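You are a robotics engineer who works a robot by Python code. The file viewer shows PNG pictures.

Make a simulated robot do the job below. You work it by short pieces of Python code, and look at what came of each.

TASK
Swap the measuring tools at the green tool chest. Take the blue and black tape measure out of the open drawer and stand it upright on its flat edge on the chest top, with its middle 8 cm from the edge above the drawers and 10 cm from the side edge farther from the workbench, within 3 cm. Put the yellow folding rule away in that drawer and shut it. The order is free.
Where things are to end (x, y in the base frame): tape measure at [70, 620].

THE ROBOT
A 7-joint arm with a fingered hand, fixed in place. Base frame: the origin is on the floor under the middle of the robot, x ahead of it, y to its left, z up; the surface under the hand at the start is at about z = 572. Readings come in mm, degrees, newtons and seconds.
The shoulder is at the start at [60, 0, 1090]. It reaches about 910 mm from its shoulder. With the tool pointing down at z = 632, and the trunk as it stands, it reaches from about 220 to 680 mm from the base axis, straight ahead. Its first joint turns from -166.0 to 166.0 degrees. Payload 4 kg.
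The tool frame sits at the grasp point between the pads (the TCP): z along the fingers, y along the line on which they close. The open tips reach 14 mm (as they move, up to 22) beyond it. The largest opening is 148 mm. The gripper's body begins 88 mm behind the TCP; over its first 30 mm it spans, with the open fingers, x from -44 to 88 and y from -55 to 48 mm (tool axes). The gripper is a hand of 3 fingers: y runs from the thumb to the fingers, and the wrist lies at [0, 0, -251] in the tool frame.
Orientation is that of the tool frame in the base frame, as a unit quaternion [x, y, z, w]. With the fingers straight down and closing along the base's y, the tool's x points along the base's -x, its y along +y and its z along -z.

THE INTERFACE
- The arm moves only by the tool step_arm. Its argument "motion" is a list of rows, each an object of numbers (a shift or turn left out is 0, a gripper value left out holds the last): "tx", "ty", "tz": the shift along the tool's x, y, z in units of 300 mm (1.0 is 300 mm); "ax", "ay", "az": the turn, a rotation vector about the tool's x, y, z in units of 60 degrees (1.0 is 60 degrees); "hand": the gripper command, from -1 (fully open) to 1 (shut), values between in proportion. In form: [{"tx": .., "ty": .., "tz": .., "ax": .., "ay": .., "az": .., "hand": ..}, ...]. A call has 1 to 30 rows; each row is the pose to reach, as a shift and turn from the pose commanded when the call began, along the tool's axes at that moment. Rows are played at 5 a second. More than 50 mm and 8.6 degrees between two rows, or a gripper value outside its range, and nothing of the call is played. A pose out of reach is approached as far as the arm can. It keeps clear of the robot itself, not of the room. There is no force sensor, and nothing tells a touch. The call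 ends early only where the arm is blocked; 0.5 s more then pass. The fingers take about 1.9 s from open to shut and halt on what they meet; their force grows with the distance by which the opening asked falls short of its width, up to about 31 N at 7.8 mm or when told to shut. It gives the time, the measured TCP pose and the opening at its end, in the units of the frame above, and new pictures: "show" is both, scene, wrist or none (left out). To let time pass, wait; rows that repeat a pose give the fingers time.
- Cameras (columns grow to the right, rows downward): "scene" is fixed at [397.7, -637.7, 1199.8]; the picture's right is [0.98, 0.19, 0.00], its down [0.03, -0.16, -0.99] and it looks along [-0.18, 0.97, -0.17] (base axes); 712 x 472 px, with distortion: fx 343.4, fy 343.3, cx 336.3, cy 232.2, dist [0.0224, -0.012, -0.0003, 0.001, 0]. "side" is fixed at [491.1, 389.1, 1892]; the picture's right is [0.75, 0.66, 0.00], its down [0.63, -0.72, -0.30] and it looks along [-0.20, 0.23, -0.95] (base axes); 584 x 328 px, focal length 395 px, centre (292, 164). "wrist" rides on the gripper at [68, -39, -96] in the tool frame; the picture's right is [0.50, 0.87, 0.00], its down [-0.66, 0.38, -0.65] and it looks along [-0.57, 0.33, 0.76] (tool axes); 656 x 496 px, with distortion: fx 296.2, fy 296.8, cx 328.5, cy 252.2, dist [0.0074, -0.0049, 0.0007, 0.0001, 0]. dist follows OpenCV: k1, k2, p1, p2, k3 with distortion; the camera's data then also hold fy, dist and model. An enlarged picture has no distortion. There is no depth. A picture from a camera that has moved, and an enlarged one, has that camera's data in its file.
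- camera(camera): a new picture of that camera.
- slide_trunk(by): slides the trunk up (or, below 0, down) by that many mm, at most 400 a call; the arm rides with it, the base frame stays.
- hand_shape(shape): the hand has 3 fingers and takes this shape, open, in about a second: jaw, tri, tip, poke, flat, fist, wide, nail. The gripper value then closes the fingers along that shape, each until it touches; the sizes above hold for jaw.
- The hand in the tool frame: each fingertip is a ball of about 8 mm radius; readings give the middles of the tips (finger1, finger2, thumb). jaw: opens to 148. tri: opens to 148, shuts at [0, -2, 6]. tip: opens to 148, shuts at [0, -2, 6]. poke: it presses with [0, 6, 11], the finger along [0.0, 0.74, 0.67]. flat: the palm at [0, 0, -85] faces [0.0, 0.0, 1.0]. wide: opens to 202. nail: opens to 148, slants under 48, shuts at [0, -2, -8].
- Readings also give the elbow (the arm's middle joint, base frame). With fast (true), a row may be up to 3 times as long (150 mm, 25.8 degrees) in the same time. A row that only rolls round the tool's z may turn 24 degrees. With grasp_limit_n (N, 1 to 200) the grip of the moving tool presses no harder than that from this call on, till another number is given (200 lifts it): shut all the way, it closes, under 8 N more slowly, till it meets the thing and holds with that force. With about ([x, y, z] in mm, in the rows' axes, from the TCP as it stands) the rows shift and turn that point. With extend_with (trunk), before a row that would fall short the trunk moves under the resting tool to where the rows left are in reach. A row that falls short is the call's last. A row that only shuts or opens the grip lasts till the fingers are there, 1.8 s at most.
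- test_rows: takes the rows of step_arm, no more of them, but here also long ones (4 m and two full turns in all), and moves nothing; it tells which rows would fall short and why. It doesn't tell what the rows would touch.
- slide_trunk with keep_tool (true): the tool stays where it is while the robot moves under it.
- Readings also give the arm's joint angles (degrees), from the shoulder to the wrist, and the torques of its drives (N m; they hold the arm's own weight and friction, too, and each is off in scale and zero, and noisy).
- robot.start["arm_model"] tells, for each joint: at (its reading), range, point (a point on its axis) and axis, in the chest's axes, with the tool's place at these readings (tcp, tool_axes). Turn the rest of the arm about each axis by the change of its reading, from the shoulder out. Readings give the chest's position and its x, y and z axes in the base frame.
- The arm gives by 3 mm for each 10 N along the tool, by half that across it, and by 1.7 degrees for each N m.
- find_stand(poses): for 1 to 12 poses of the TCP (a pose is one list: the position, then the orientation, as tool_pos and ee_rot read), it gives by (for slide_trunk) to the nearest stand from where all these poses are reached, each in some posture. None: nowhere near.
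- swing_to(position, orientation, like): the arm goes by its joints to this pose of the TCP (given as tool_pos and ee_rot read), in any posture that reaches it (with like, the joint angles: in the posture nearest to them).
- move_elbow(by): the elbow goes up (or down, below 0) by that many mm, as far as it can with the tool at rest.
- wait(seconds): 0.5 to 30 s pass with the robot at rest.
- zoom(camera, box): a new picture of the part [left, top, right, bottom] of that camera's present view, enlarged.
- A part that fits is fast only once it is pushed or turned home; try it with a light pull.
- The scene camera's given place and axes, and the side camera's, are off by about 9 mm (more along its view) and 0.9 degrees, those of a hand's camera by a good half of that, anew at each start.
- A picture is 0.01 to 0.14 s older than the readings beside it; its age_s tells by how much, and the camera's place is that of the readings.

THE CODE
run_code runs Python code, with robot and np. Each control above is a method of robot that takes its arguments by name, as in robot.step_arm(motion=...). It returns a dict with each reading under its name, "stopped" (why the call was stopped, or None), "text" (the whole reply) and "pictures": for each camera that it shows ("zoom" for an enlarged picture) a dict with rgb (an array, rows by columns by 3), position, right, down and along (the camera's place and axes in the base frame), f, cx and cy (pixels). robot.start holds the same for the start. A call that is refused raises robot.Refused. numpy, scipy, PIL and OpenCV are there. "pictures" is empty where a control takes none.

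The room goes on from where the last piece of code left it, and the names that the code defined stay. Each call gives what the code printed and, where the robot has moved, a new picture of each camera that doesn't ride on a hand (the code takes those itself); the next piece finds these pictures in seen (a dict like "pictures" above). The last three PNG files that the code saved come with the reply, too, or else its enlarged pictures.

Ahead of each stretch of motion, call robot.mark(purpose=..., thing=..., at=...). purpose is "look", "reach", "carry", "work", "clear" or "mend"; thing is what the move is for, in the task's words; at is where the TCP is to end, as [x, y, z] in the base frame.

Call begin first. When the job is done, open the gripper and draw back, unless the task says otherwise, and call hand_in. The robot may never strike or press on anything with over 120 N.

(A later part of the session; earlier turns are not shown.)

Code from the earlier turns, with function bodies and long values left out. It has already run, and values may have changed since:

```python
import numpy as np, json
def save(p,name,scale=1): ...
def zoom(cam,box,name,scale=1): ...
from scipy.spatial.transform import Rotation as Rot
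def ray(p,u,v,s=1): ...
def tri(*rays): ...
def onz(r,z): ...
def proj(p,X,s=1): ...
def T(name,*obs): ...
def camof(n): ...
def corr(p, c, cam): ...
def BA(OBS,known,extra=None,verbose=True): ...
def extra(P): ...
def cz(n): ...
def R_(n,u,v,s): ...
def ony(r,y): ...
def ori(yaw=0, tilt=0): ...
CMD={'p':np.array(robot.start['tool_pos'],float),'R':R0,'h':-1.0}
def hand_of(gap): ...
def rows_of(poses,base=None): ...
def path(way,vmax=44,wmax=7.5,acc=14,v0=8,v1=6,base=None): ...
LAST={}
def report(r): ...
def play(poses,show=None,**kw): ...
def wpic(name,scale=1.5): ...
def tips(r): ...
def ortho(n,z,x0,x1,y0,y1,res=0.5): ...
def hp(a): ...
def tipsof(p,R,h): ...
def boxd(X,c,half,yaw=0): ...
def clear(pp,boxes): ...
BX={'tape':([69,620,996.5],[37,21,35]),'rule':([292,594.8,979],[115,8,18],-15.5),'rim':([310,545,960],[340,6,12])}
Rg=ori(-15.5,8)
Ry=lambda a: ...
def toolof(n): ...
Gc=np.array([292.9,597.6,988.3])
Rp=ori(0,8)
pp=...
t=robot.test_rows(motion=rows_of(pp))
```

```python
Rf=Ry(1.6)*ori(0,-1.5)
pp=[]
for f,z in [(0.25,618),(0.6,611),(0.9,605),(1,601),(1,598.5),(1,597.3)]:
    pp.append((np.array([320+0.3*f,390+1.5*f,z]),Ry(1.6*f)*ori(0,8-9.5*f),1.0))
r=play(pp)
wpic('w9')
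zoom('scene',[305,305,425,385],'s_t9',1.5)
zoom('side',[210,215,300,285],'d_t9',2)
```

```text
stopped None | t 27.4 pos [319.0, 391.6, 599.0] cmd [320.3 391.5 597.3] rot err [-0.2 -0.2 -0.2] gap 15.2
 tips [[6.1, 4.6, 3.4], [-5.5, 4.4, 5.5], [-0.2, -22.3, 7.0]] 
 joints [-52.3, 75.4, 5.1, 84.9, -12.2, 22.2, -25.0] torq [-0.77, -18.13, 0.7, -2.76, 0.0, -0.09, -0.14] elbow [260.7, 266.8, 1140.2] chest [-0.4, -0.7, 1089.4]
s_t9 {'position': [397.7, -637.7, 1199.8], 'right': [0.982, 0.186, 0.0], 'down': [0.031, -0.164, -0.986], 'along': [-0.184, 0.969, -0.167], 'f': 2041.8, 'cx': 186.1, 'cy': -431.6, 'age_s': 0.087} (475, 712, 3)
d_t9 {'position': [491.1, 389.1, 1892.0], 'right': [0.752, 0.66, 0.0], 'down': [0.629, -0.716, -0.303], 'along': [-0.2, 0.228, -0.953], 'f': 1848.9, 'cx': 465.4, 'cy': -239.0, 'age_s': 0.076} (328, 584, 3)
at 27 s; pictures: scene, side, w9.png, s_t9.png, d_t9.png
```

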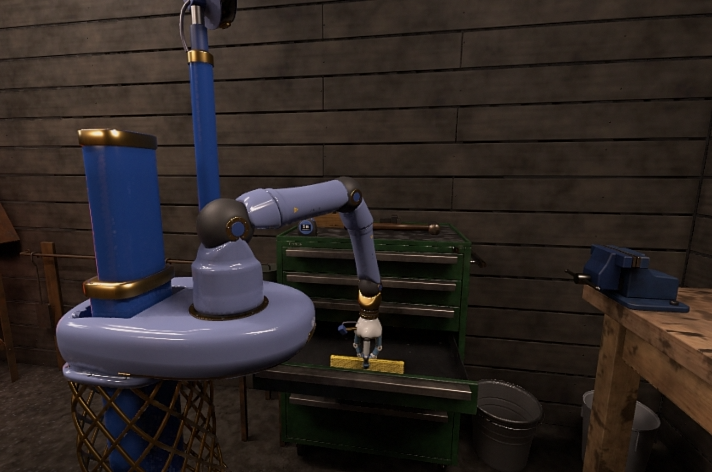

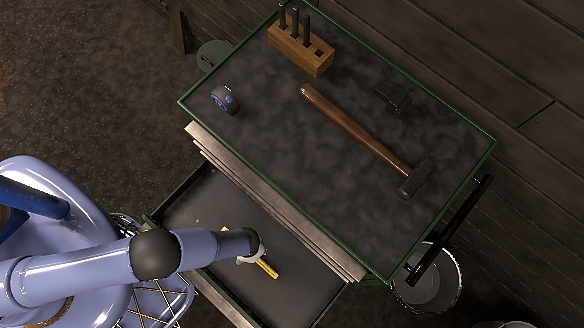

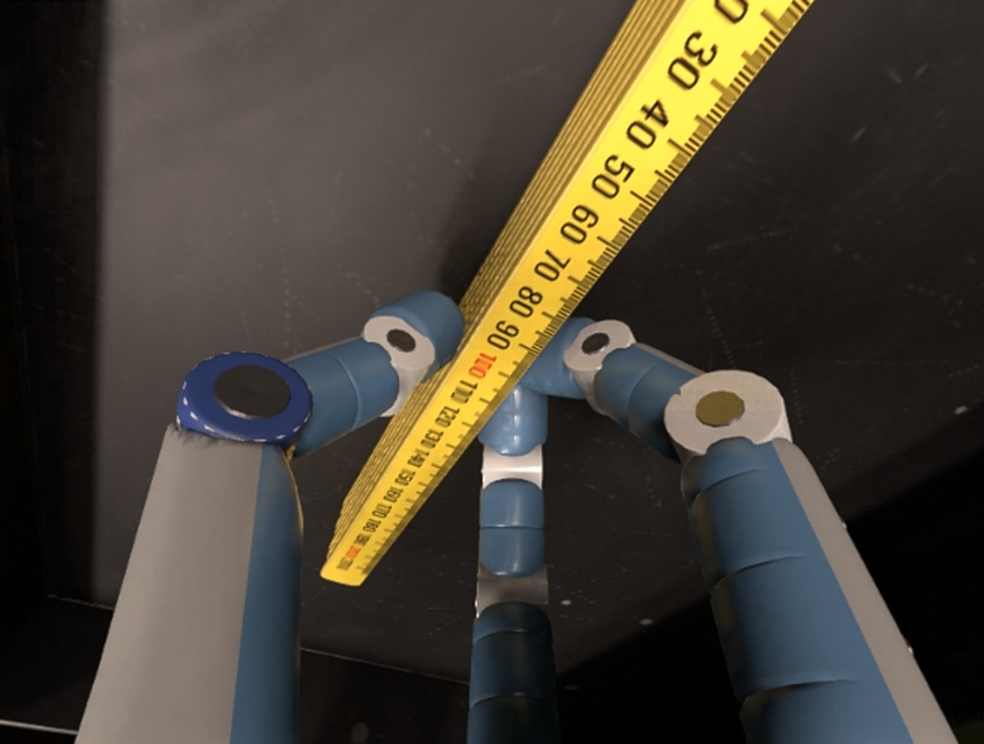

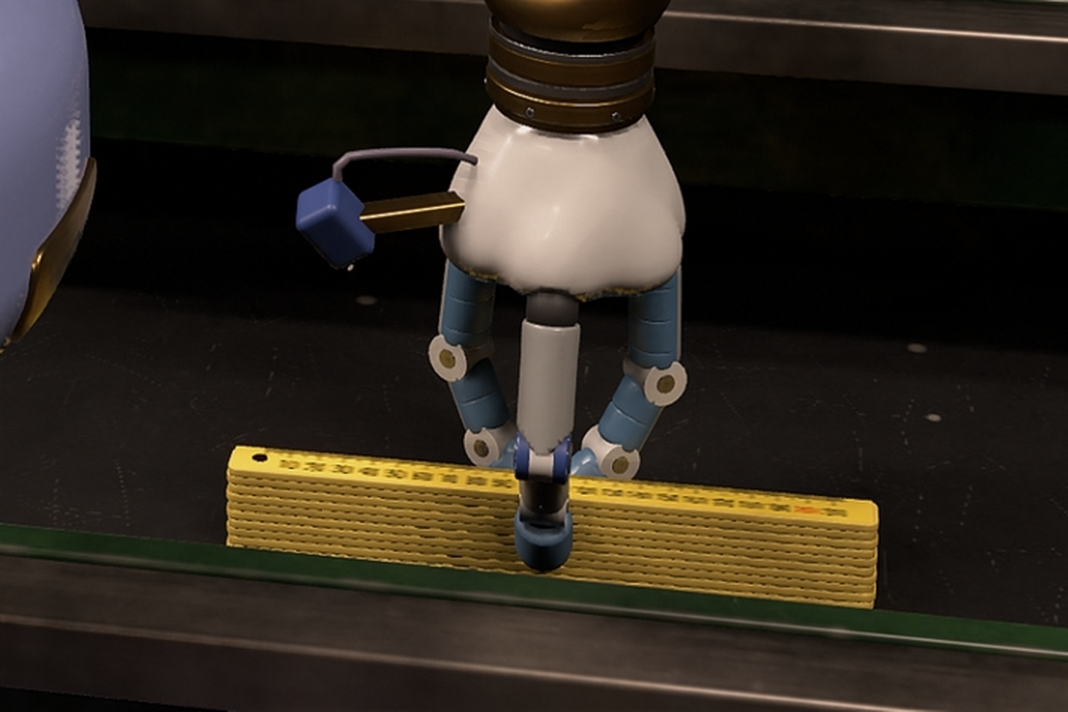

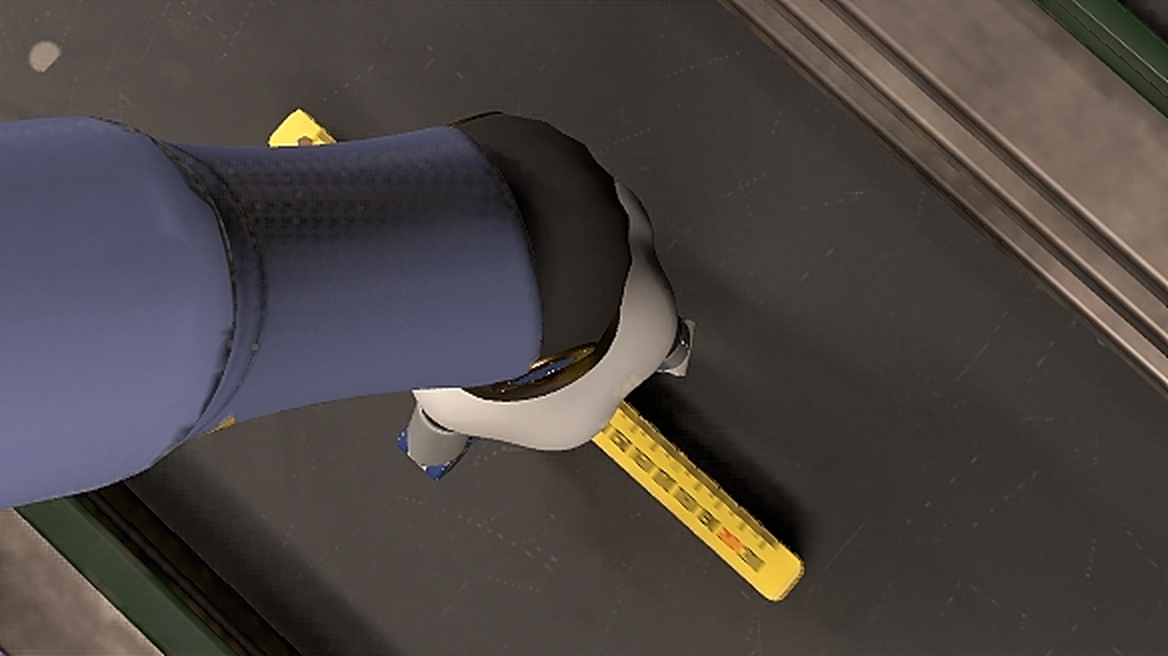

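```python
print('200',tri(R_('s_t9',806,510,1.5),R_('d_t9',730,541,2),R_('w9',353,553,1.5)))
print('top back L',tri(R_('s_t9',235,447,1.5),R_('d_t9',299,109,2)))
print('top front R',tri(R_('s_t9',875,524,1.5),R_('d_t9',777,601,2)))
am=robot.start['arm_model']
def fk(q):
    Tm=np.eye(4);pts=[]
    for a,pt,ax,qq in zip(am['at'],am['point'],am['axis'],q):
        pts.append((Tm@np.r_[pt,1])[:3]+[0,0,1089.2])
        Rm=Rot.from_rotvec(np.array(ax)/np.linalg.norm(ax)*np.radians(qq-a)).as_matrix()
        M=np.eye(4);M[:3,:3]=Rm;M[:3,3]=np.array(pt)-Rm@pt;Tm=Tm@M
    return (Tm@np.r_[am['tcp'],1])[:3]+[0,0,1089.2],Rot.from_matrix(Tm[:3,:3]@np.array(am['tool_axes']).T),pts
def simik(q,pp):
    q=np.array(q,float);out=[]
    for p,R,h in pp:
        for it in range(30):
            P0,Rq,_=fk(q);e=np.r_[p-P0,250*(R*Rq.inv()).as_rotvec()]
            if np.linalg.norm(e)<0.1:break
            J=np.zeros((6,7))
            for j in range(7):
                d=q.copy();d[j]+=0.01;P1,R1,_=fk(d);J[:,j]=np.r_[P1-P0,250*(R1*Rq.inv()).as_rotvec()]/0.01
            dq=J.T@np.linalg.solve(J@J.T+0.01*np.eye(6),e);q+=dq*min(1,3/np.abs(dq).max())
        out.append(q.copy())
    return np.array(out)
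print(fk(LAST['r']['joint angles'])[0])
base=dict(CMD);base['h']=hand_of(60)
Rs=ori(0,45)
way=[([321,391,645],Rf,hand_of(60)),([345,330,700],ori(0,12),hand_of(40)),([375,215,705],ori(0,34),hand_of(8)),([380,170,668],Rs,1.0),([380,176,640],Rs,1.0)]
pp=path(way,vmax=40,acc=9,v0=9,v1=8,base=base)
push=[(np.array([380,y,640.]),Rs,1.0) for y in np.linspace(190,490,7)]
Q=simik(LAST['r']['joint angles'],pp+push)
for a,q in zip(pp+push,Q): print(a[0],q,'wrist',fk(q)[2][5],'elbow',fk(q)[2][3])
print(robot.test_rows(motion=rows_of(pp+push))['text'])
```

```text
200 (array([413. , 384.1, 607.7]), [0.8147697900307399, 0.2561768240854891, 0.9326544667144994])
top back L (array([204.4, 391.7, 605.9]), [0.1486105642570371, 0.1486105642570204])
top front R (array([437.2, 380.1, 606.2]), [0.16905871273734233, 0.1690587127372861])
[320.9 391.4 597.7]
[320.3 391.5 605.8] [-52.2  74.2   5.2  85.8 -12.1  22.7 -25. ] wrist [327.3 397.9 856.3] elbow [ 261.8  265.7 1146.4]
[320.5 391.4 622.8] [-52.1  71.5   5.4  87.9 -12.   23.3 -25. ] wrist [327.5 397.9 873.4] elbow [ 260.7  262.7 1161.8]
[321.2 390.7 648.3] [-51.7  67.6   5.7  90.8 -11.9  24.4 -25.1] wrist [328.2 396.9 898.9] elbow [ 258.8  256.9 1184.4]
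[328.6 373.4 676.1] [-47.5  61.5   7.   99.5 -12.5  18.3 -27.4] wrist [332.8 362.7 926.5] elbow [ 268.3  233.6 1218.2]
[340.2 343.8 696.2] [-38.5  56.5  10.3 109.9 -14.2   8.1 -32.2] wrist [340.8 304.3 943.7] elbow [ 291.   192.2 1245.2]
[351.6 309.3 701.8] [-25.3  55.7  15.8 117.5 -18.6  -1.2 -38.1] wrist [351.6 239.8 942.7] elbow [ 325.2  135.9 1250. ]
[362.2 273.  703.7] [-10.   57.6  21.6 122.3 -25.9  -7.1 -43.4] wrist [362.2 176.  934.9] elbow [ 355.6   65.4 1240.9]
[371.1 236.3 704.8] [  7.1  62.   27.7 124.8 -35.9  -8.8 -48.2] wrist [371.2 112.4 922.8] elbow [ 371.9  -22.1 1219.1]
[376.5 203.3 702.4] [ 25.4  69.8  34.7 124.7 -47.2  -5.1 -52.9] wrist [376.5  53.5 903.4] elbow [ 363.6 -121.2 1177.7]
[379.2 178.5 684.9] [ 41.8  82.2  41.2 121.1 -56.1   3.9 -59.8] wrist [379.2   7.9 868.7] elbow [ 327.5 -206.9 1107.7]
[380.  170.2 662.8] [ 47.5  89.8  42.7 117.3 -58.4   8.6 -64.8] wrist [380.   -7.1 840. ] elbow [ 305.8 -231.5 1063.8]
[380.  173.2 647. ] [ 46.7  92.1  41.9 115.2 -59.    8.3 -65.5] wrist [380.   -4.2 824.2] elbow [ 307.7 -227.5 1049.7]
[380. 176. 640.] [ 46.   93.1  41.5 114.2 -59.2   7.9 -65.6] wrist [380.   -1.3 817.2] elbow [ 309.7 -224.2 1043.7]
[380. 190. 640.] [ 42.5  92.3  40.6 114.1 -58.8   5.2 -63.6] wrist [380.   12.7 817.2] elbow [ 323.1 -209.2 1048.4]
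[380. 240. 640.] [ 30.   89.5  38.  113.1 -54.7  -3.4 -58.3] wrist [380.   62.7 817.2] elbow [ 362.9 -149.2 1063.7]
[380. 290. 640.] [ 19.   87.9  36.8 110.8 -48.9  -8.9 -55.4] wrist [380.  112.7 817.2] elbow [ 386.2  -89.2 1072.4]
[380. 340. 640.] [  9.5  87.3  36.8 107.2 -43.3 -11.6 -53.3] wrist [380.  162.7 817.2] elbow [ 396.5  -34.3 1075.8]
[380. 390. 640.] [  1.1  87.4  37.4 102.3 -38.5 -12.3 -51.4] wrist [380.  212.7 817.2] elbow [ 397.9   15.6 1075.6]
[380. 440. 640.] [ -6.6  88.   38.3  96.1 -34.6 -11.3 -49.5] wrist [380.  262.7 817.2] elbow [ 392.5   61.1 1072.5]
[380. 490. 640.] [-13.8  89.2  39.3  88.5 -31.5  -9.  -47.6] wrist [380.  312.7 817.2] elbow [ 381.7  102.7 1065.9]
every row is in reach
fingertips at the last pose, as now bent (base frame): [[373.0, 496.0, 640.0], [386.0, 497.0, 639.0], [380.0, 480.0, 619.0]]
at 27 s; pictures: scene, side
```

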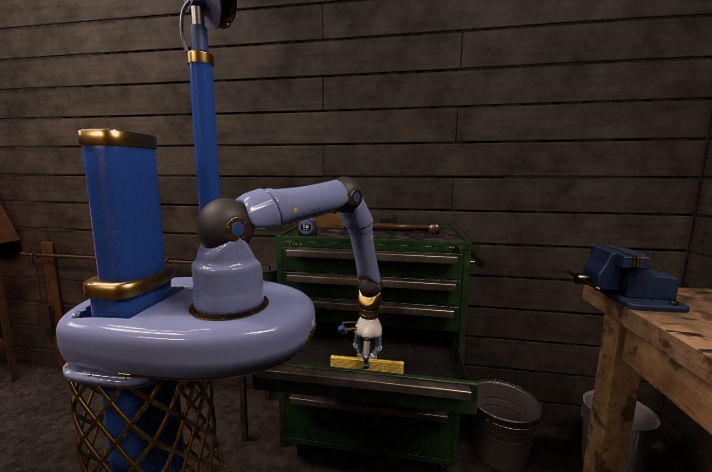

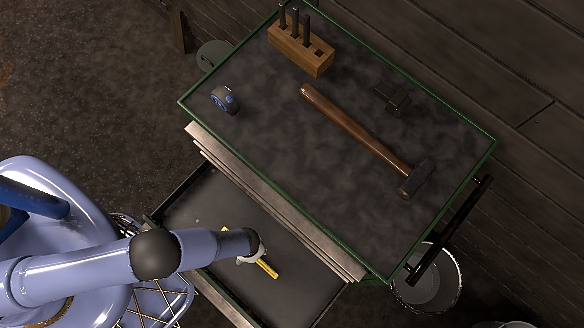

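```python
robot.mark(purpose='clear',thing='yellow folding rule',at=[321,391,648])
r=play([(CMD['p'].copy(),Rf,hand_of(62))])
Rs=ori(0,42)
way=[([321,390,645],Rf,hand_of(62)),([345,330,698],ori(0,11),hand_of(40)),([375,220,700],ori(0,32),hand_of(8)),([380,176,668],Rs,1.0),([380,178,639],Rs,1.0)]
pp=path(way,vmax=38,acc=9,v0=9,v1=8)
BX2={'rule':([320.5,386.5,589.5],[117,9,18]),'front':([310,247,607],[316,7,45]),'handle':([310,223,637],[291,18,12])}
print(len(pp),clear(pp,BX2))
if r['finger_gap']>50:
    robot.mark(purpose='reach',thing='drawer',at=[380,178,639])
    r=play(pp)
    wpic('w10')
    zoom('scene',[290,290,490,425],'s_t10',1.5)
    zoom('side',[140,170,400,328],'d_t10',2)
```

```text
stopped None | t 29.0 pos [320.5, 391.9, 596.1] cmd [320.3 391.5 597.3] rot err [-0.2 -0.2 -0.2] gap 62.0
 tips [[33.3, 18.7, 6.4], [-33.0, 18.3, 6.0], [-0.7, -40.1, 6.4]] 
 joints [-52.4, 75.4, 5.1, 85.0, -12.2, 21.9, -24.9] torq [0.0, -19.45, 0.46, -2.5, -0.07, 0.02, -0.08] elbow [263.4, 267.1, 1138.9] chest [-0.2, -0.5, 1089.3]
13 {'rule': 5.1, 'front': 25.2, 'handle': 10.0}
stopped None | t 32.1 pos [378.7, 177.5, 638.3] cmd [380. 178. 639.] rot err [0.1 0.1 0. ] gap 0.0
 tips [[7.2, 4.6, 6.2], [-5.7, 3.2, 6.6], [-0.1, -6.7, 6.9]] 
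 joints [39.6, 88.3, 37.9, 115.2, -58.9, 3.0, -60.5] torq [-0.57, -14.88, 4.87, 2.23, -0.02, -0.37, -0.06] elbow [334.4, -197.8, 1071.7] chest [-0.3, -0.7, 1089.4]
s_t10 {'position': [397.7, -637.7, 1199.8], 'right': [0.982, 0.186, 0.0], 'down': [0.031, -0.164, -0.986], 'along': [-0.184, 0.969, -0.167], 'f': 1214.0, 'cx': 167.5, 'cy': -203.6, 'age_s': 0.075} (475, 712, 3)
d_t10 {'position': [491.1, 389.1, 1892.0], 'right': [0.752, 0.66, 0.0], 'down': [0.629, -0.716, -0.303], 'along': [-0.2, 0.228, -0.953], 'f': 819.1, 'cx': 337.7, 'cy': -12.5, 'age_s': 0.098} (328, 584, 3)
at 32 s; pictures: scene, side, w10.png, s_t10.png, d_t10.png
```

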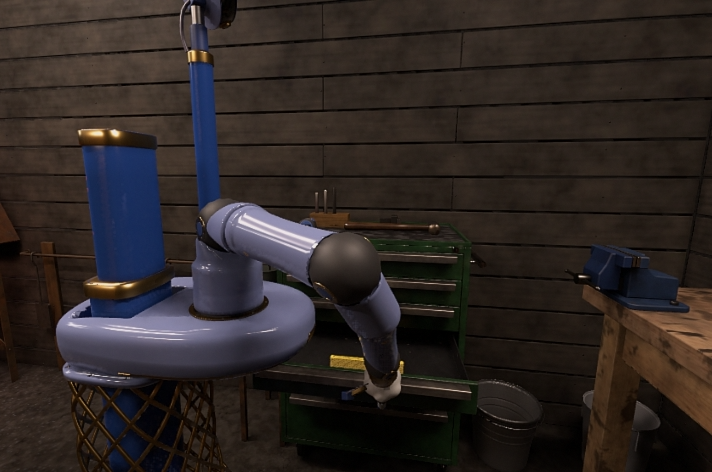

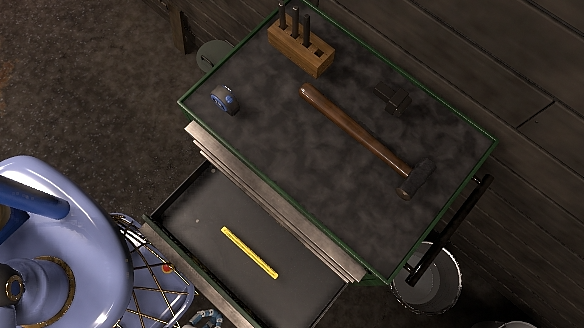

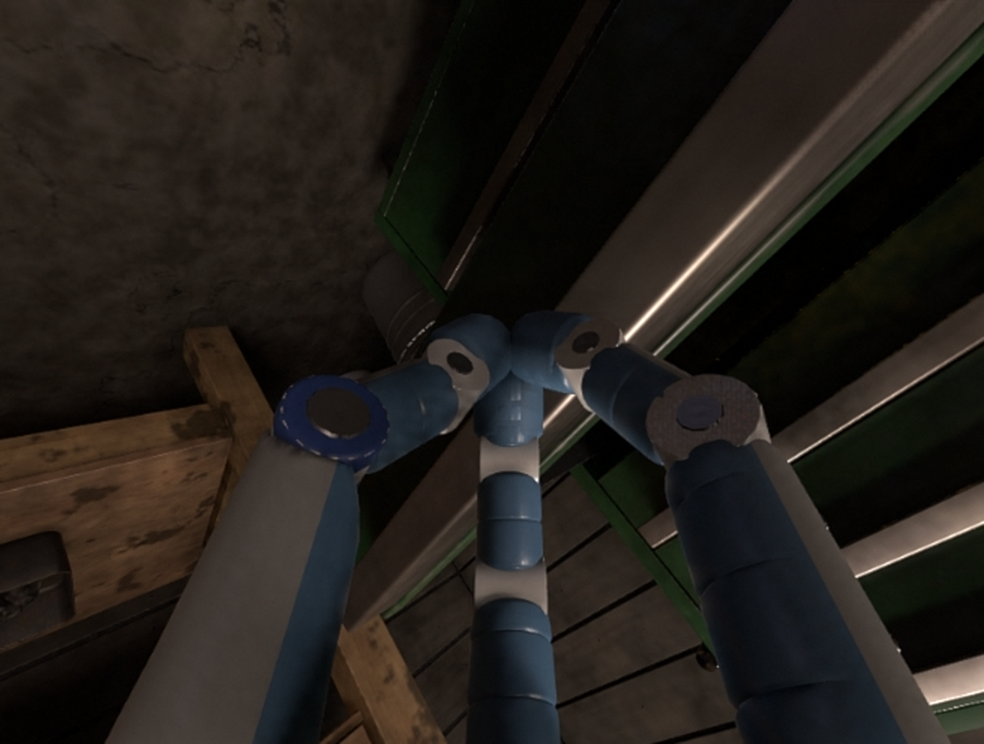

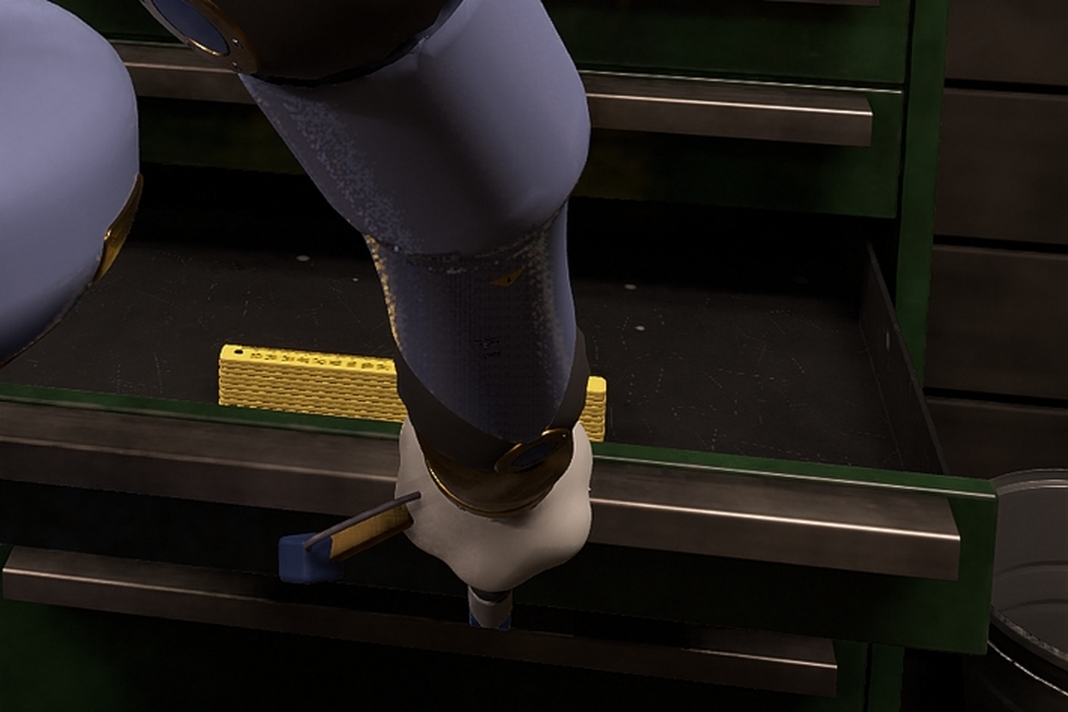

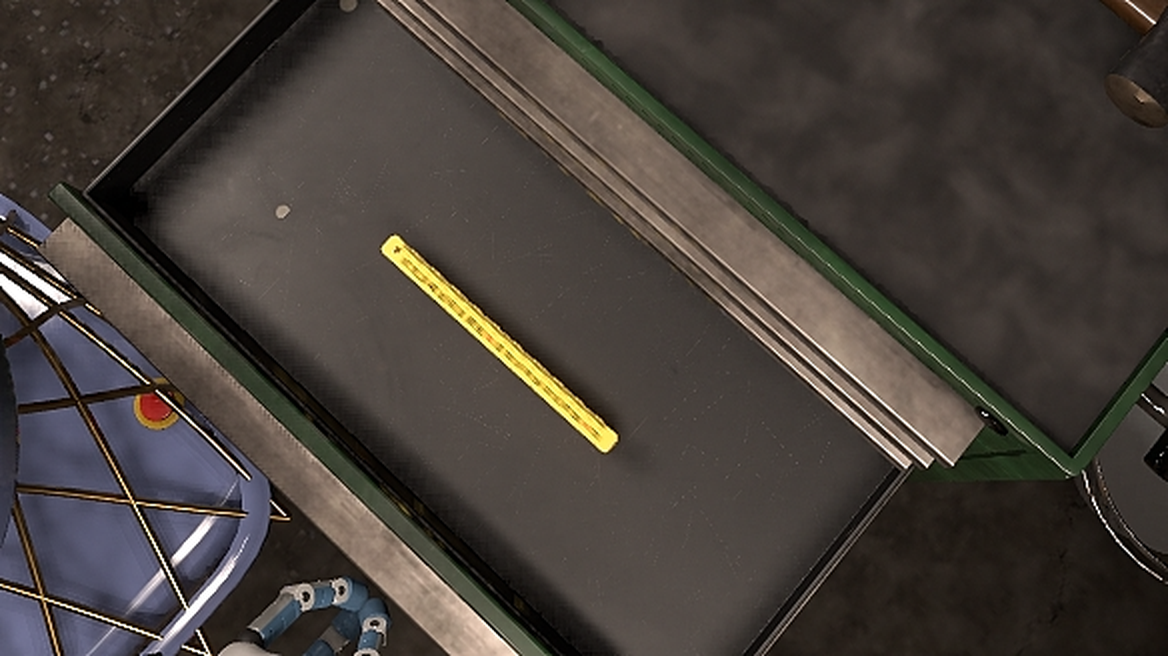

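```python
for uv in [(790,5),(670,165),(570,295)]: print('lower edge',ony(R_('w10',*uv,1.5),206))
for uv in [(940,5),(760,195),(630,335)]: print('upper edge',ony(R_('w10',*uv,1.5),206))
print('side edge',[onz(R_('d_t10',*uv,2),648) for uv in [(42,247),(330,545),(442,655)]])
print(tips(LAST['r']))
ys=[184,190,196,204,216,232,252,274,296,318,340,362,384,406,427,445,459,469,476,481]
pp=[(np.array([380,y,640.]),Rs,1.0) for y in ys]
print(robot.test_rows(motion=rows_of(pp))['text'])
```

```text
lower edge [284.  206.  625.4]
lower edge [319.6 206.  626.2]
lower edge [362.3 206.  626.6]
upper edge [274.6 206.  648.7]
upper edge [313.3 206.  648.5]
upper edge [357.6 206.  648.8]
side edge [array([ 20.8, 209.4, 648. ]), array([332.9, 202.8, 648. ]), array([443.3, 203.1, 648. ])]
{'f1': array([371.5, 185.1, 636.8]), 'f2': array([384.4, 184.3, 635.5]), 'th': array([378.8, 177.1, 628.7])}
every row is in reach
fingertips at the last pose, as now bent (base frame): [[373.0, 488.0, 637.0], [386.0, 489.0, 637.0], [380.0, 481.0, 629.0]]
at 32 s; pictures: scene, side
```

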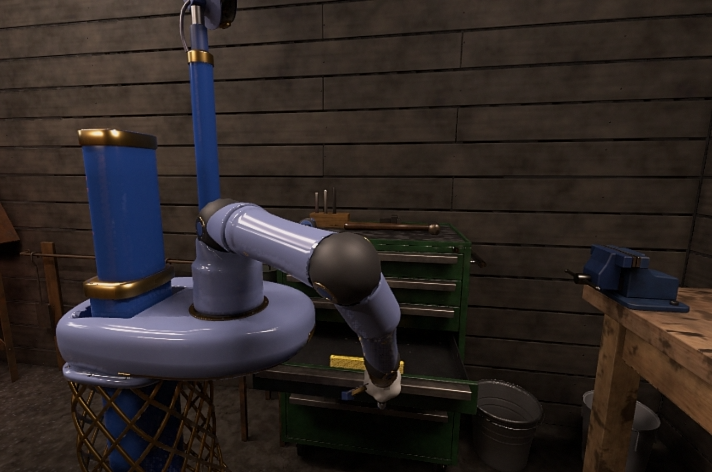

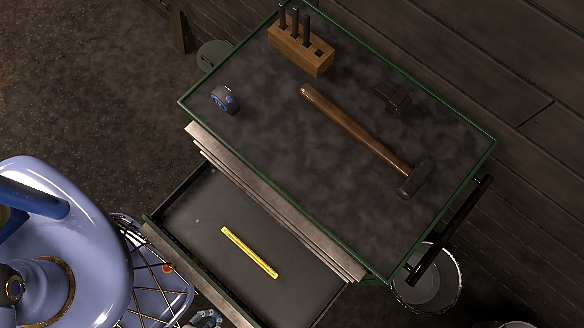

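```python
pp=[(np.array([380,y,641.]),Rs,1.0) for y in ys]
robot.mark(purpose='work',thing='drawer',at=[380,492,641])
r=play(pp)
wpic('w11')
zoom('scene',[370,280,490,360],'s_t11',1.5)
zoom('side',[290,230,400,300],'d_t11',2)
```

```text
stopped None | t 36.7 pos [379.1, 480.7, 641.4] cmd [380. 481. 641.] rot err [ 0.1  0.  -0.1] gap 0.0
 tips [[5.8, 3.3, 5.5], [-4.7, 2.7, 7.2], [0.8, -5.7, 5.9]] 
 joints [-15.7, 86.0, 36.7, 89.7, -27.4, -7.8, -47.9] torq [0.25, -17.72, 5.42, -0.77, -0.27, -0.56, -0.17] elbow [379.8, 111.9, 1085.1] chest [-0.2, -0.5, 1089.6]
s_t11 {'position': [397.7, -637.7, 1199.8], 'right': [0.982, 0.186, 0.0], 'down': [0.031, -0.164, -0.986], 'along': [-0.184, 0.969, -0.167], 'f': 2041.8, 'cx': -198.3, 'cy': -283.1, 'age_s': 0.097} (475, 712, 3)
d_t11 {'position': [491.1, 389.1, 1892.0], 'right': [0.752, 0.66, 0.0], 'down': [0.629, -0.716, -0.303], 'along': [-0.2, 0.228, -0.953], 'f': 1848.9, 'cx': 43.7, 'cy': -309.3, 'age_s': 0.087} (328, 584, 3)
at 37 s; pictures: scene, side, w11.png, s_t11.png, d_t11.png
```

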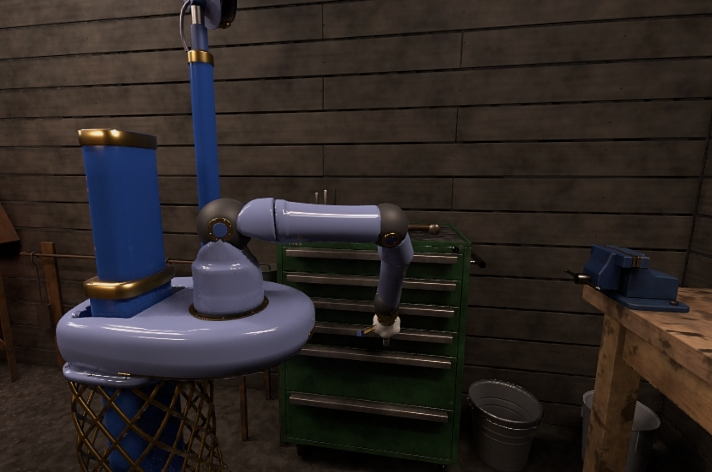

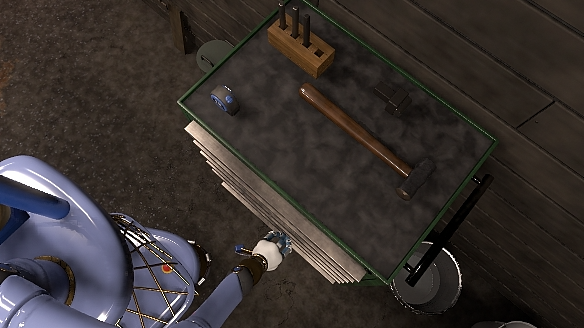

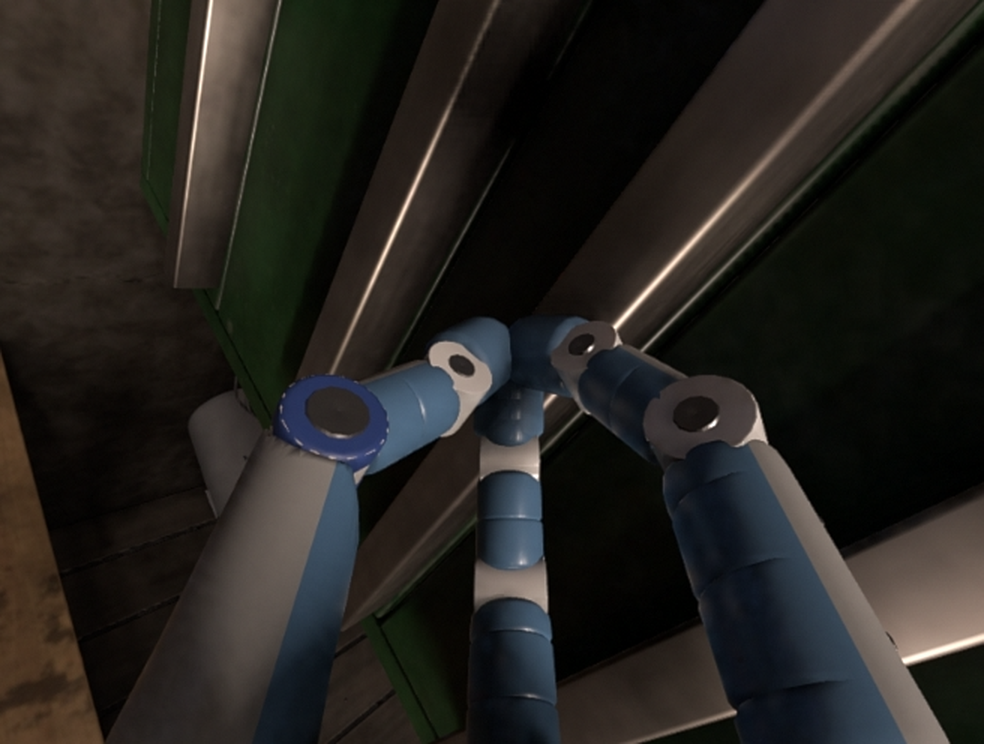

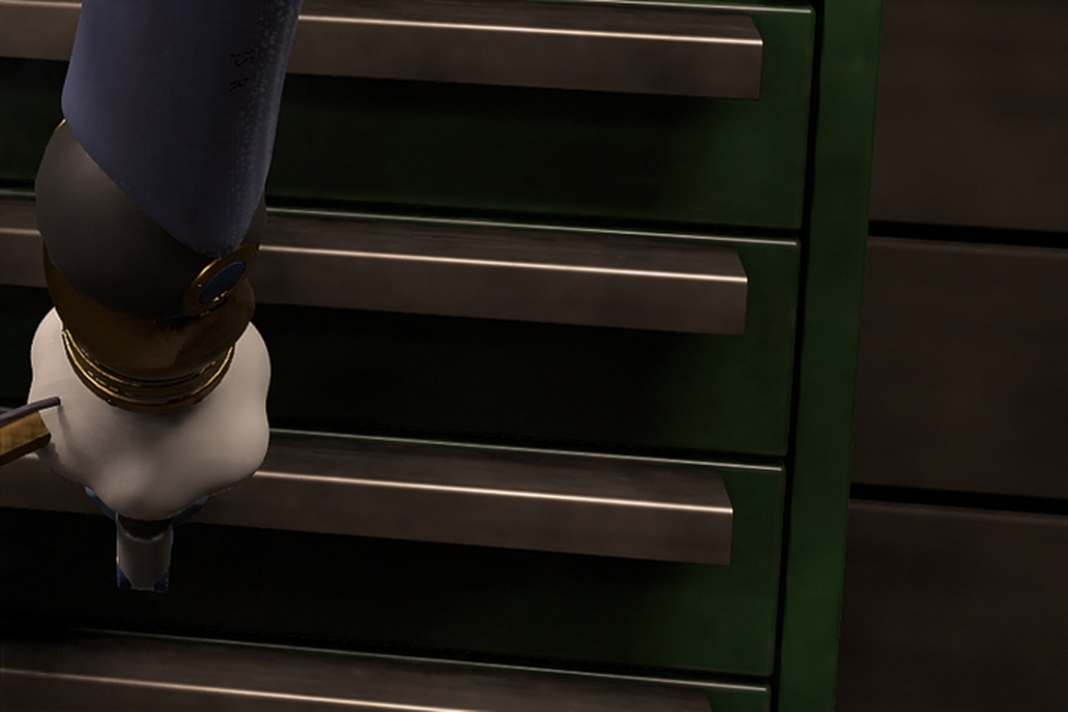

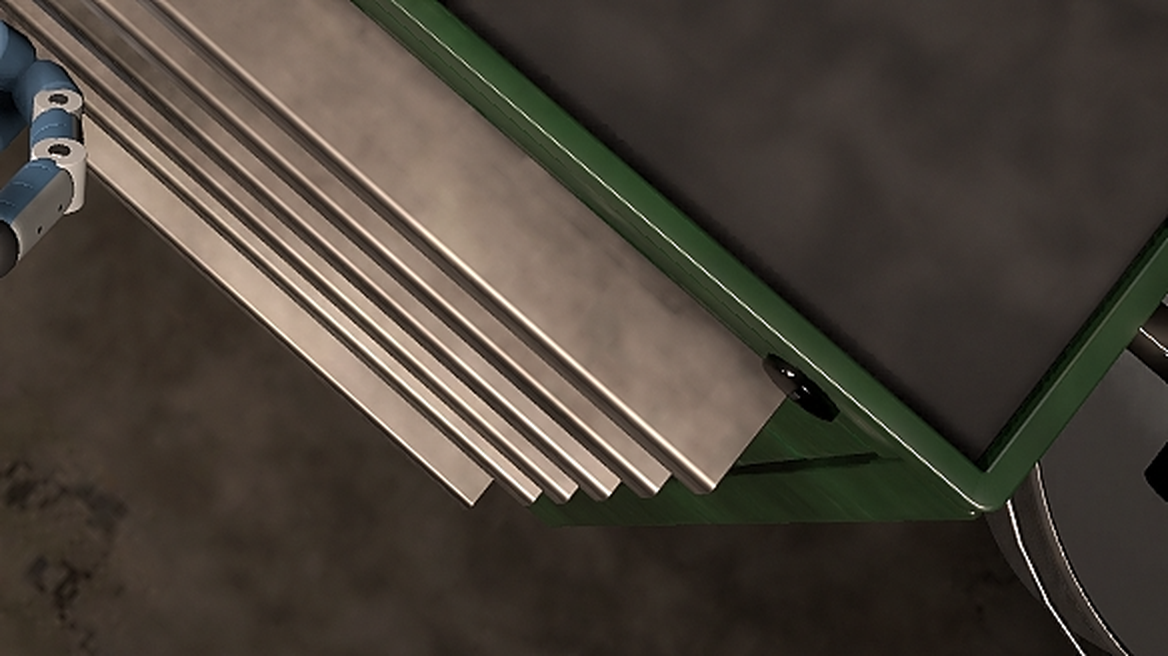

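```python
for nm,a,b in [('above',(762,42),(607,499)),('ours',(747,279),(569,502)),('below',(732,511),(533,504))]:
    print(nm,tri(R_('s_t11',*a,1.5),R_('d_t11',*b,2)))
print('wrist: upper edge on z=648.6',[onz(R_('w11',*uv,1.5),648.6) for uv in [(915,3),(740,193),(620,325)]])
print('wrist: lower edge on z=626',[onz(R_('w11',*uv,1.5),626) for uv in [(760,5),(650,160),(545,300)]])
print(tips(LAST['r']))
zoom('side',[318,265,378,292],'d_t11b',2)
zoom('side',[255,220,315,265],'d_t11c',2)
zoom('scene',[430,300,480,360],'s_t11b',1.5)
```

```text
above (array([594.4, 494.8, 837.9]), [3.987956163196111, 3.9879561631961415])
ours (array([595.1, 496.1, 745.3]), [3.5942036365264323, 3.59420363652628])
below (array([595.2, 496.8, 652.2]), [3.560154391115825, 3.5601543911159097])
wrist: upper edge on z=648.6 [array([277.3, 507.6, 648.6]), array([316.1, 506.6, 648.6]), array([357.3, 506.7, 648.6])]
wrist: lower edge on z=626 [array([288.6, 503.3, 626. ]), array([322. , 505.5, 626. ]), array([368.2, 505.3, 626. ])]
{'f1': array([373.3, 486.8, 639.5]), 'f2': array([383.8, 487.5, 637.9]), 'th': array([378.3, 480.4, 633.2])}
d_t11b {'position': [491.1, 389.1, 1892.0], 'right': [0.752, 0.66, 0.0], 'down': [0.629, -0.716, -0.303], 'along': [-0.2, 0.228, -0.953], 'f': 3840.6, 'cx': -253.1, 'cy': -950.5, 'age_s': 0.087} (328, 584, 3)
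d_t11c {'position': [491.1, 389.1, 1892.0], 'right': [0.752, 0.66, 0.0], 'down': [0.629, -0.716, -0.303], 'along': [-0.2, 0.228, -0.953], 'f': 2876.1, 'cx': 343.0, 'cy': -408.2, 'age_s': 0.087} (328, 584, 3)
s_t11b {'position': [397.7, -637.7, 1199.8], 'right': [0.982, 0.186, 0.0], 'down': [0.031, -0.164, -0.986], 'along': [-0.184, 0.969, -0.167], 'f': 2728.1, 'cx': -582.0, 'cy': -536.4, 'age_s': 0.097} (475, 712, 3)
at 37 s; pictures: d_t11b.png, d_t11c.png, s_t11b.png
```

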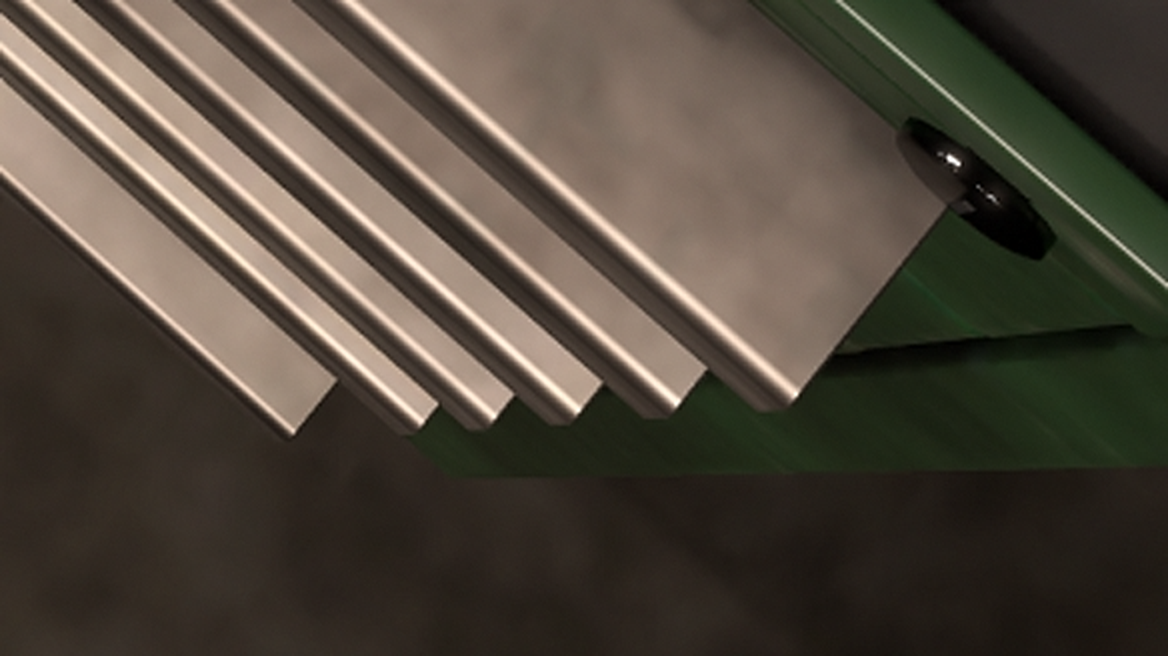

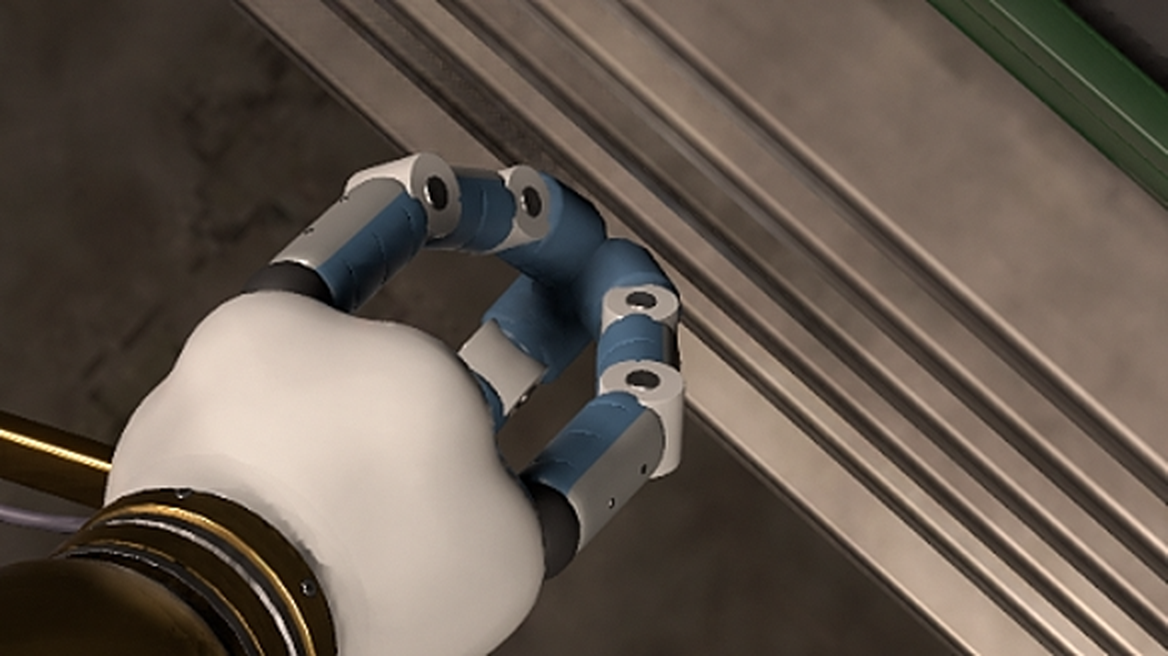

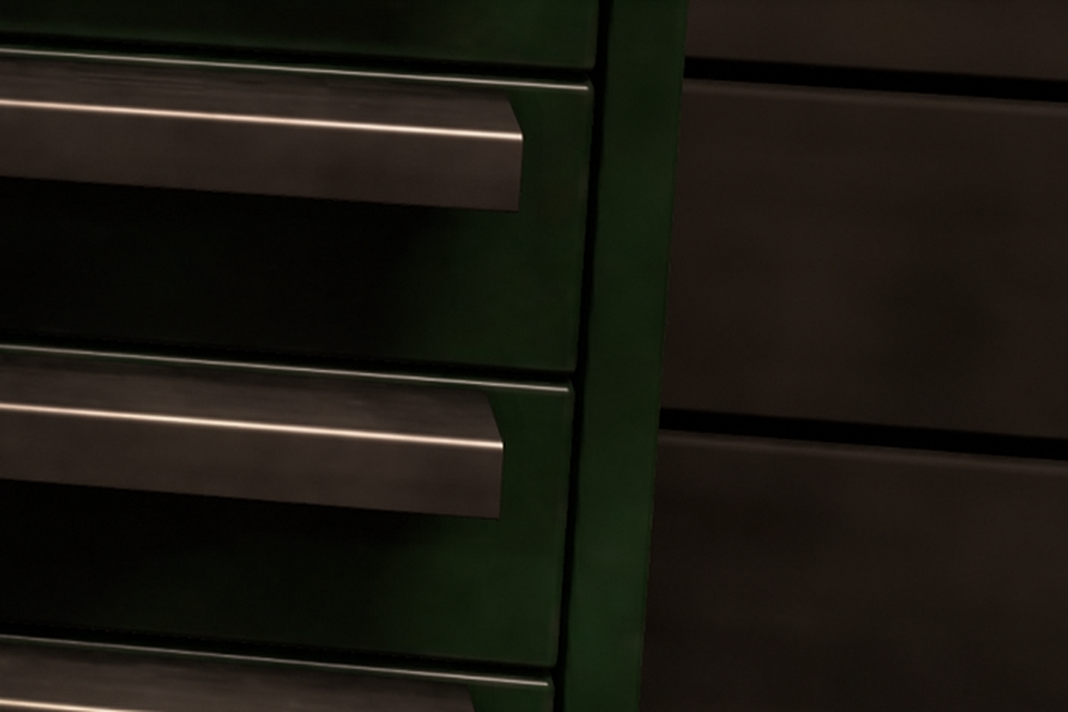

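```python
for nm,a,b in [('#2',(762,42),(652,495)),('#3',(747,279),(607,499)),('#4 ours',(732,511),(569,502))]:
    print(nm,tri(R_('s_t11',*a,1.5),R_('d_t11',*b,2)))
way=[([380,440,662],Rs,0.7),([385,345,745],ori(0,32),-1.0)]
pp=path(way,vmax=30,acc=8,v0=9,v1=6)
BX3={'handles':([310,523,700],[291,18,260])}
print(len(pp),clear(pp,BX3))
robot.mark(purpose='clear',thing='drawer',at=[385,345,745])
r=play(pp)
zoom('scene',[265,180,485,280],'s_end',1.5)
zoom('side',[165,55,305,145],'d_end',2)
zoom('side',[160,0,520,328],'d_end2',2)
```

```text
#2 (array([599.7, 504.5, 835. ]), [0.43967212411329654, 0.43967212411329837])
#3 (array([600. , 505. , 741.8]), [0.273733737818451, 0.27373373781851207])
#4 ours (array([600.3, 505.7, 647.9]), [0.04486725925685569, 0.04486725925698906])
9 {'handles': 7.0}
stopped None | t 38.9 pos [385.4, 344.8, 744.5] cmd [385. 345. 745.] rot err [-0.  -0.   0.1] gap 68.7
 tips [[36.2, 20.9, 5.8], [-35.4, 21.8, 6.6], [0.5, -42.5, 6.0]] 
 joints [-3.7, 59.8, 33.7, 116.5, -25.0, -3.4, -45.6] torq [-0.34, -15.39, 4.49, -1.61, -0.13, -0.27, -0.15] elbow [362.9, 38.1, 1232.9] chest [-0.2, -0.6, 1089.6]
s_end {'position': [397.7, -637.7, 1199.8], 'right': [0.982, 0.186, 0.0], 'down': [0.031, -0.164, -0.986], 'along': [-0.184, 0.969, -0.167], 'f': 1115.2, 'cx': 231.5, 'cy': 244.4, 'age_s': 0.102} (475, 712, 3)
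d_end {'position': [491.1, 389.1, 1892.0], 'right': [0.752, 0.66, 0.0], 'down': [0.629, -0.716, -0.303], 'along': [-0.2, 0.228, -0.953], 'f': 1438.1, 'cx': 499.7, 'cy': 397.2, 'age_s': 0.094} (328, 584, 3)
d_end2 {'position': [491.1, 389.1, 1892.0], 'right': [0.752, 0.66, 0.0], 'down': [0.629, -0.716, -0.303], 'along': [-0.2, 0.228, -0.953], 'f': 394.6, 'cx': 292.0, 'cy': 164.0, 'age_s': 0.094} (328, 584, 3)
at 40 s; pictures: scene, side, s_end.png, d_end.png, d_end2.png
```

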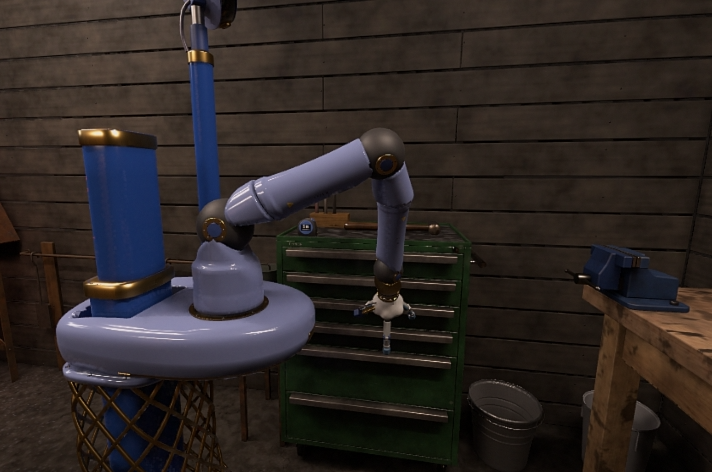

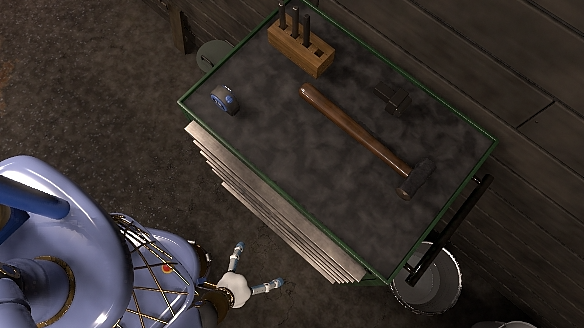

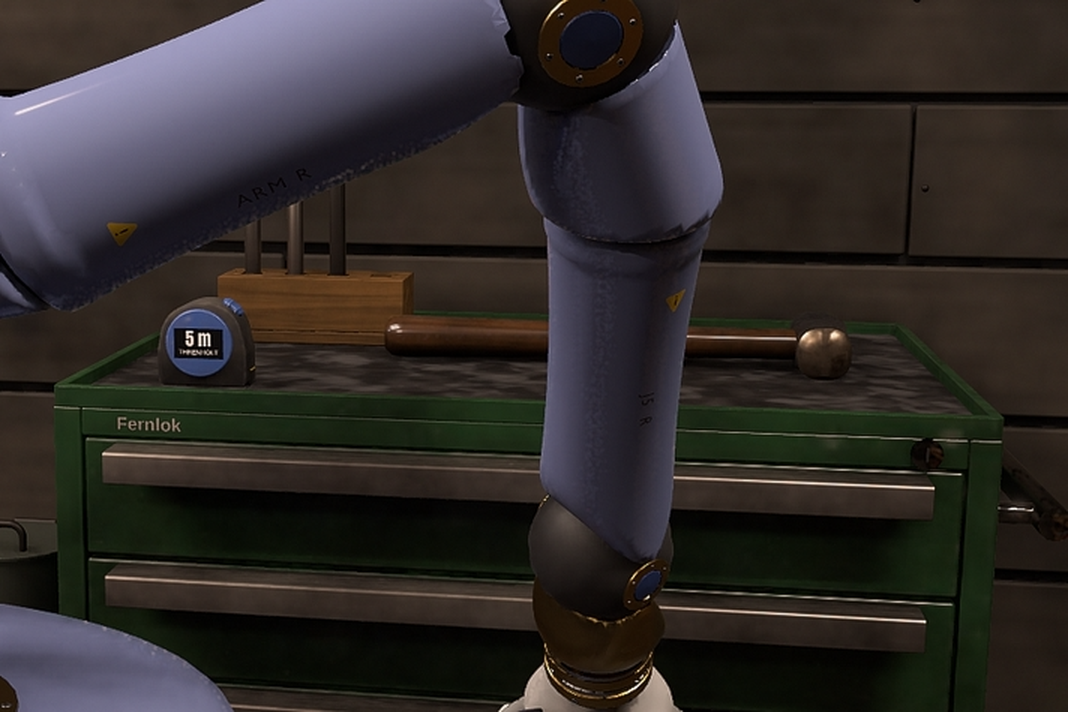

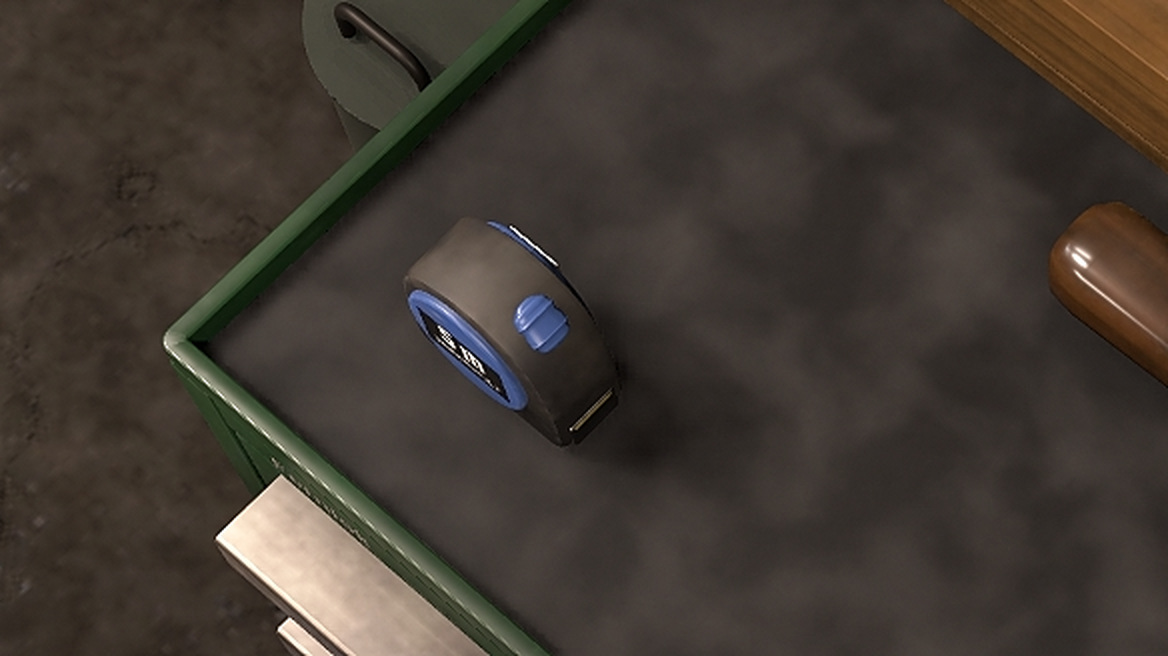

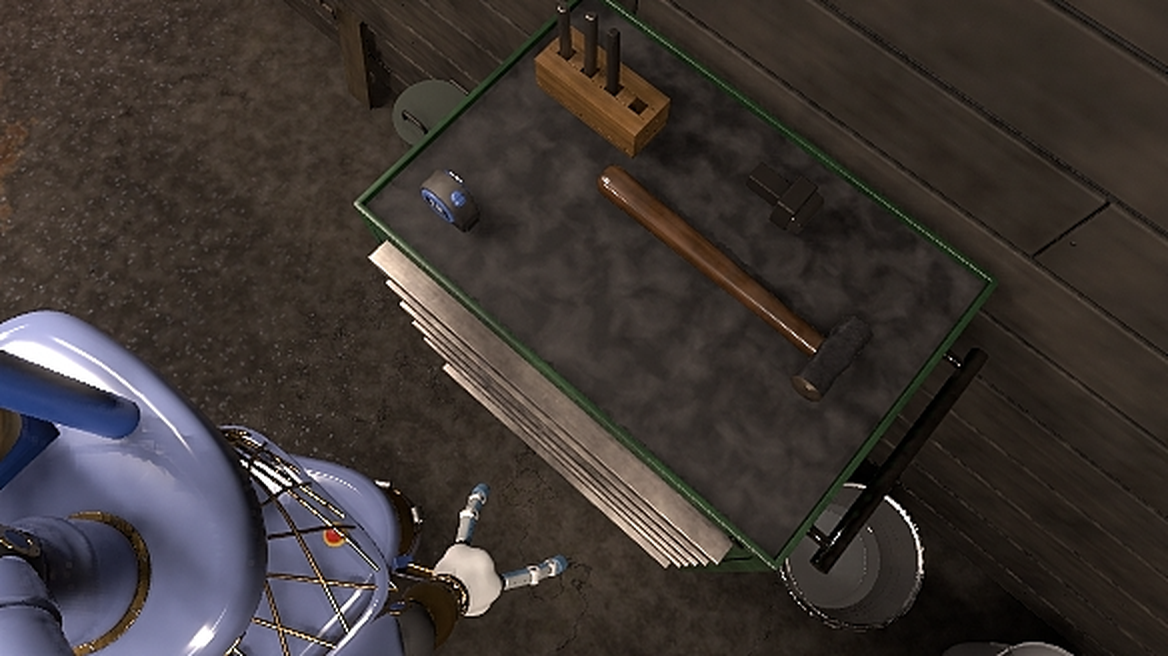

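```python
b,e=tri(R_('s_end',233,306,1.5),R_('d_end',541,323,2));print('button',b,e)
c=b[:2]+(np.array([273.3,390.7])-[295.8,390.4]);print('tape middle',c)
fl,e=tri(R_('s_end',55,385,1.5),R_('d_end',165,342,2));print('corner',fl,e,'-> from side edge, from front edge',c-fl[:2])
```

```text
button [  90.   617.9 1023. ] [0.13701240661694367, 0.13701240661678382]
tape middle [ 67.5 618.2]
corner [-28.  539.1 970.4] [0.4506075459099758, 0.45060754590982177] -> from side edge, from front edge [95.5 79.2]
at 40 s; pictures: none, as the robot has not moved
```

Request:
hand_in()

```text
Handed in.
```

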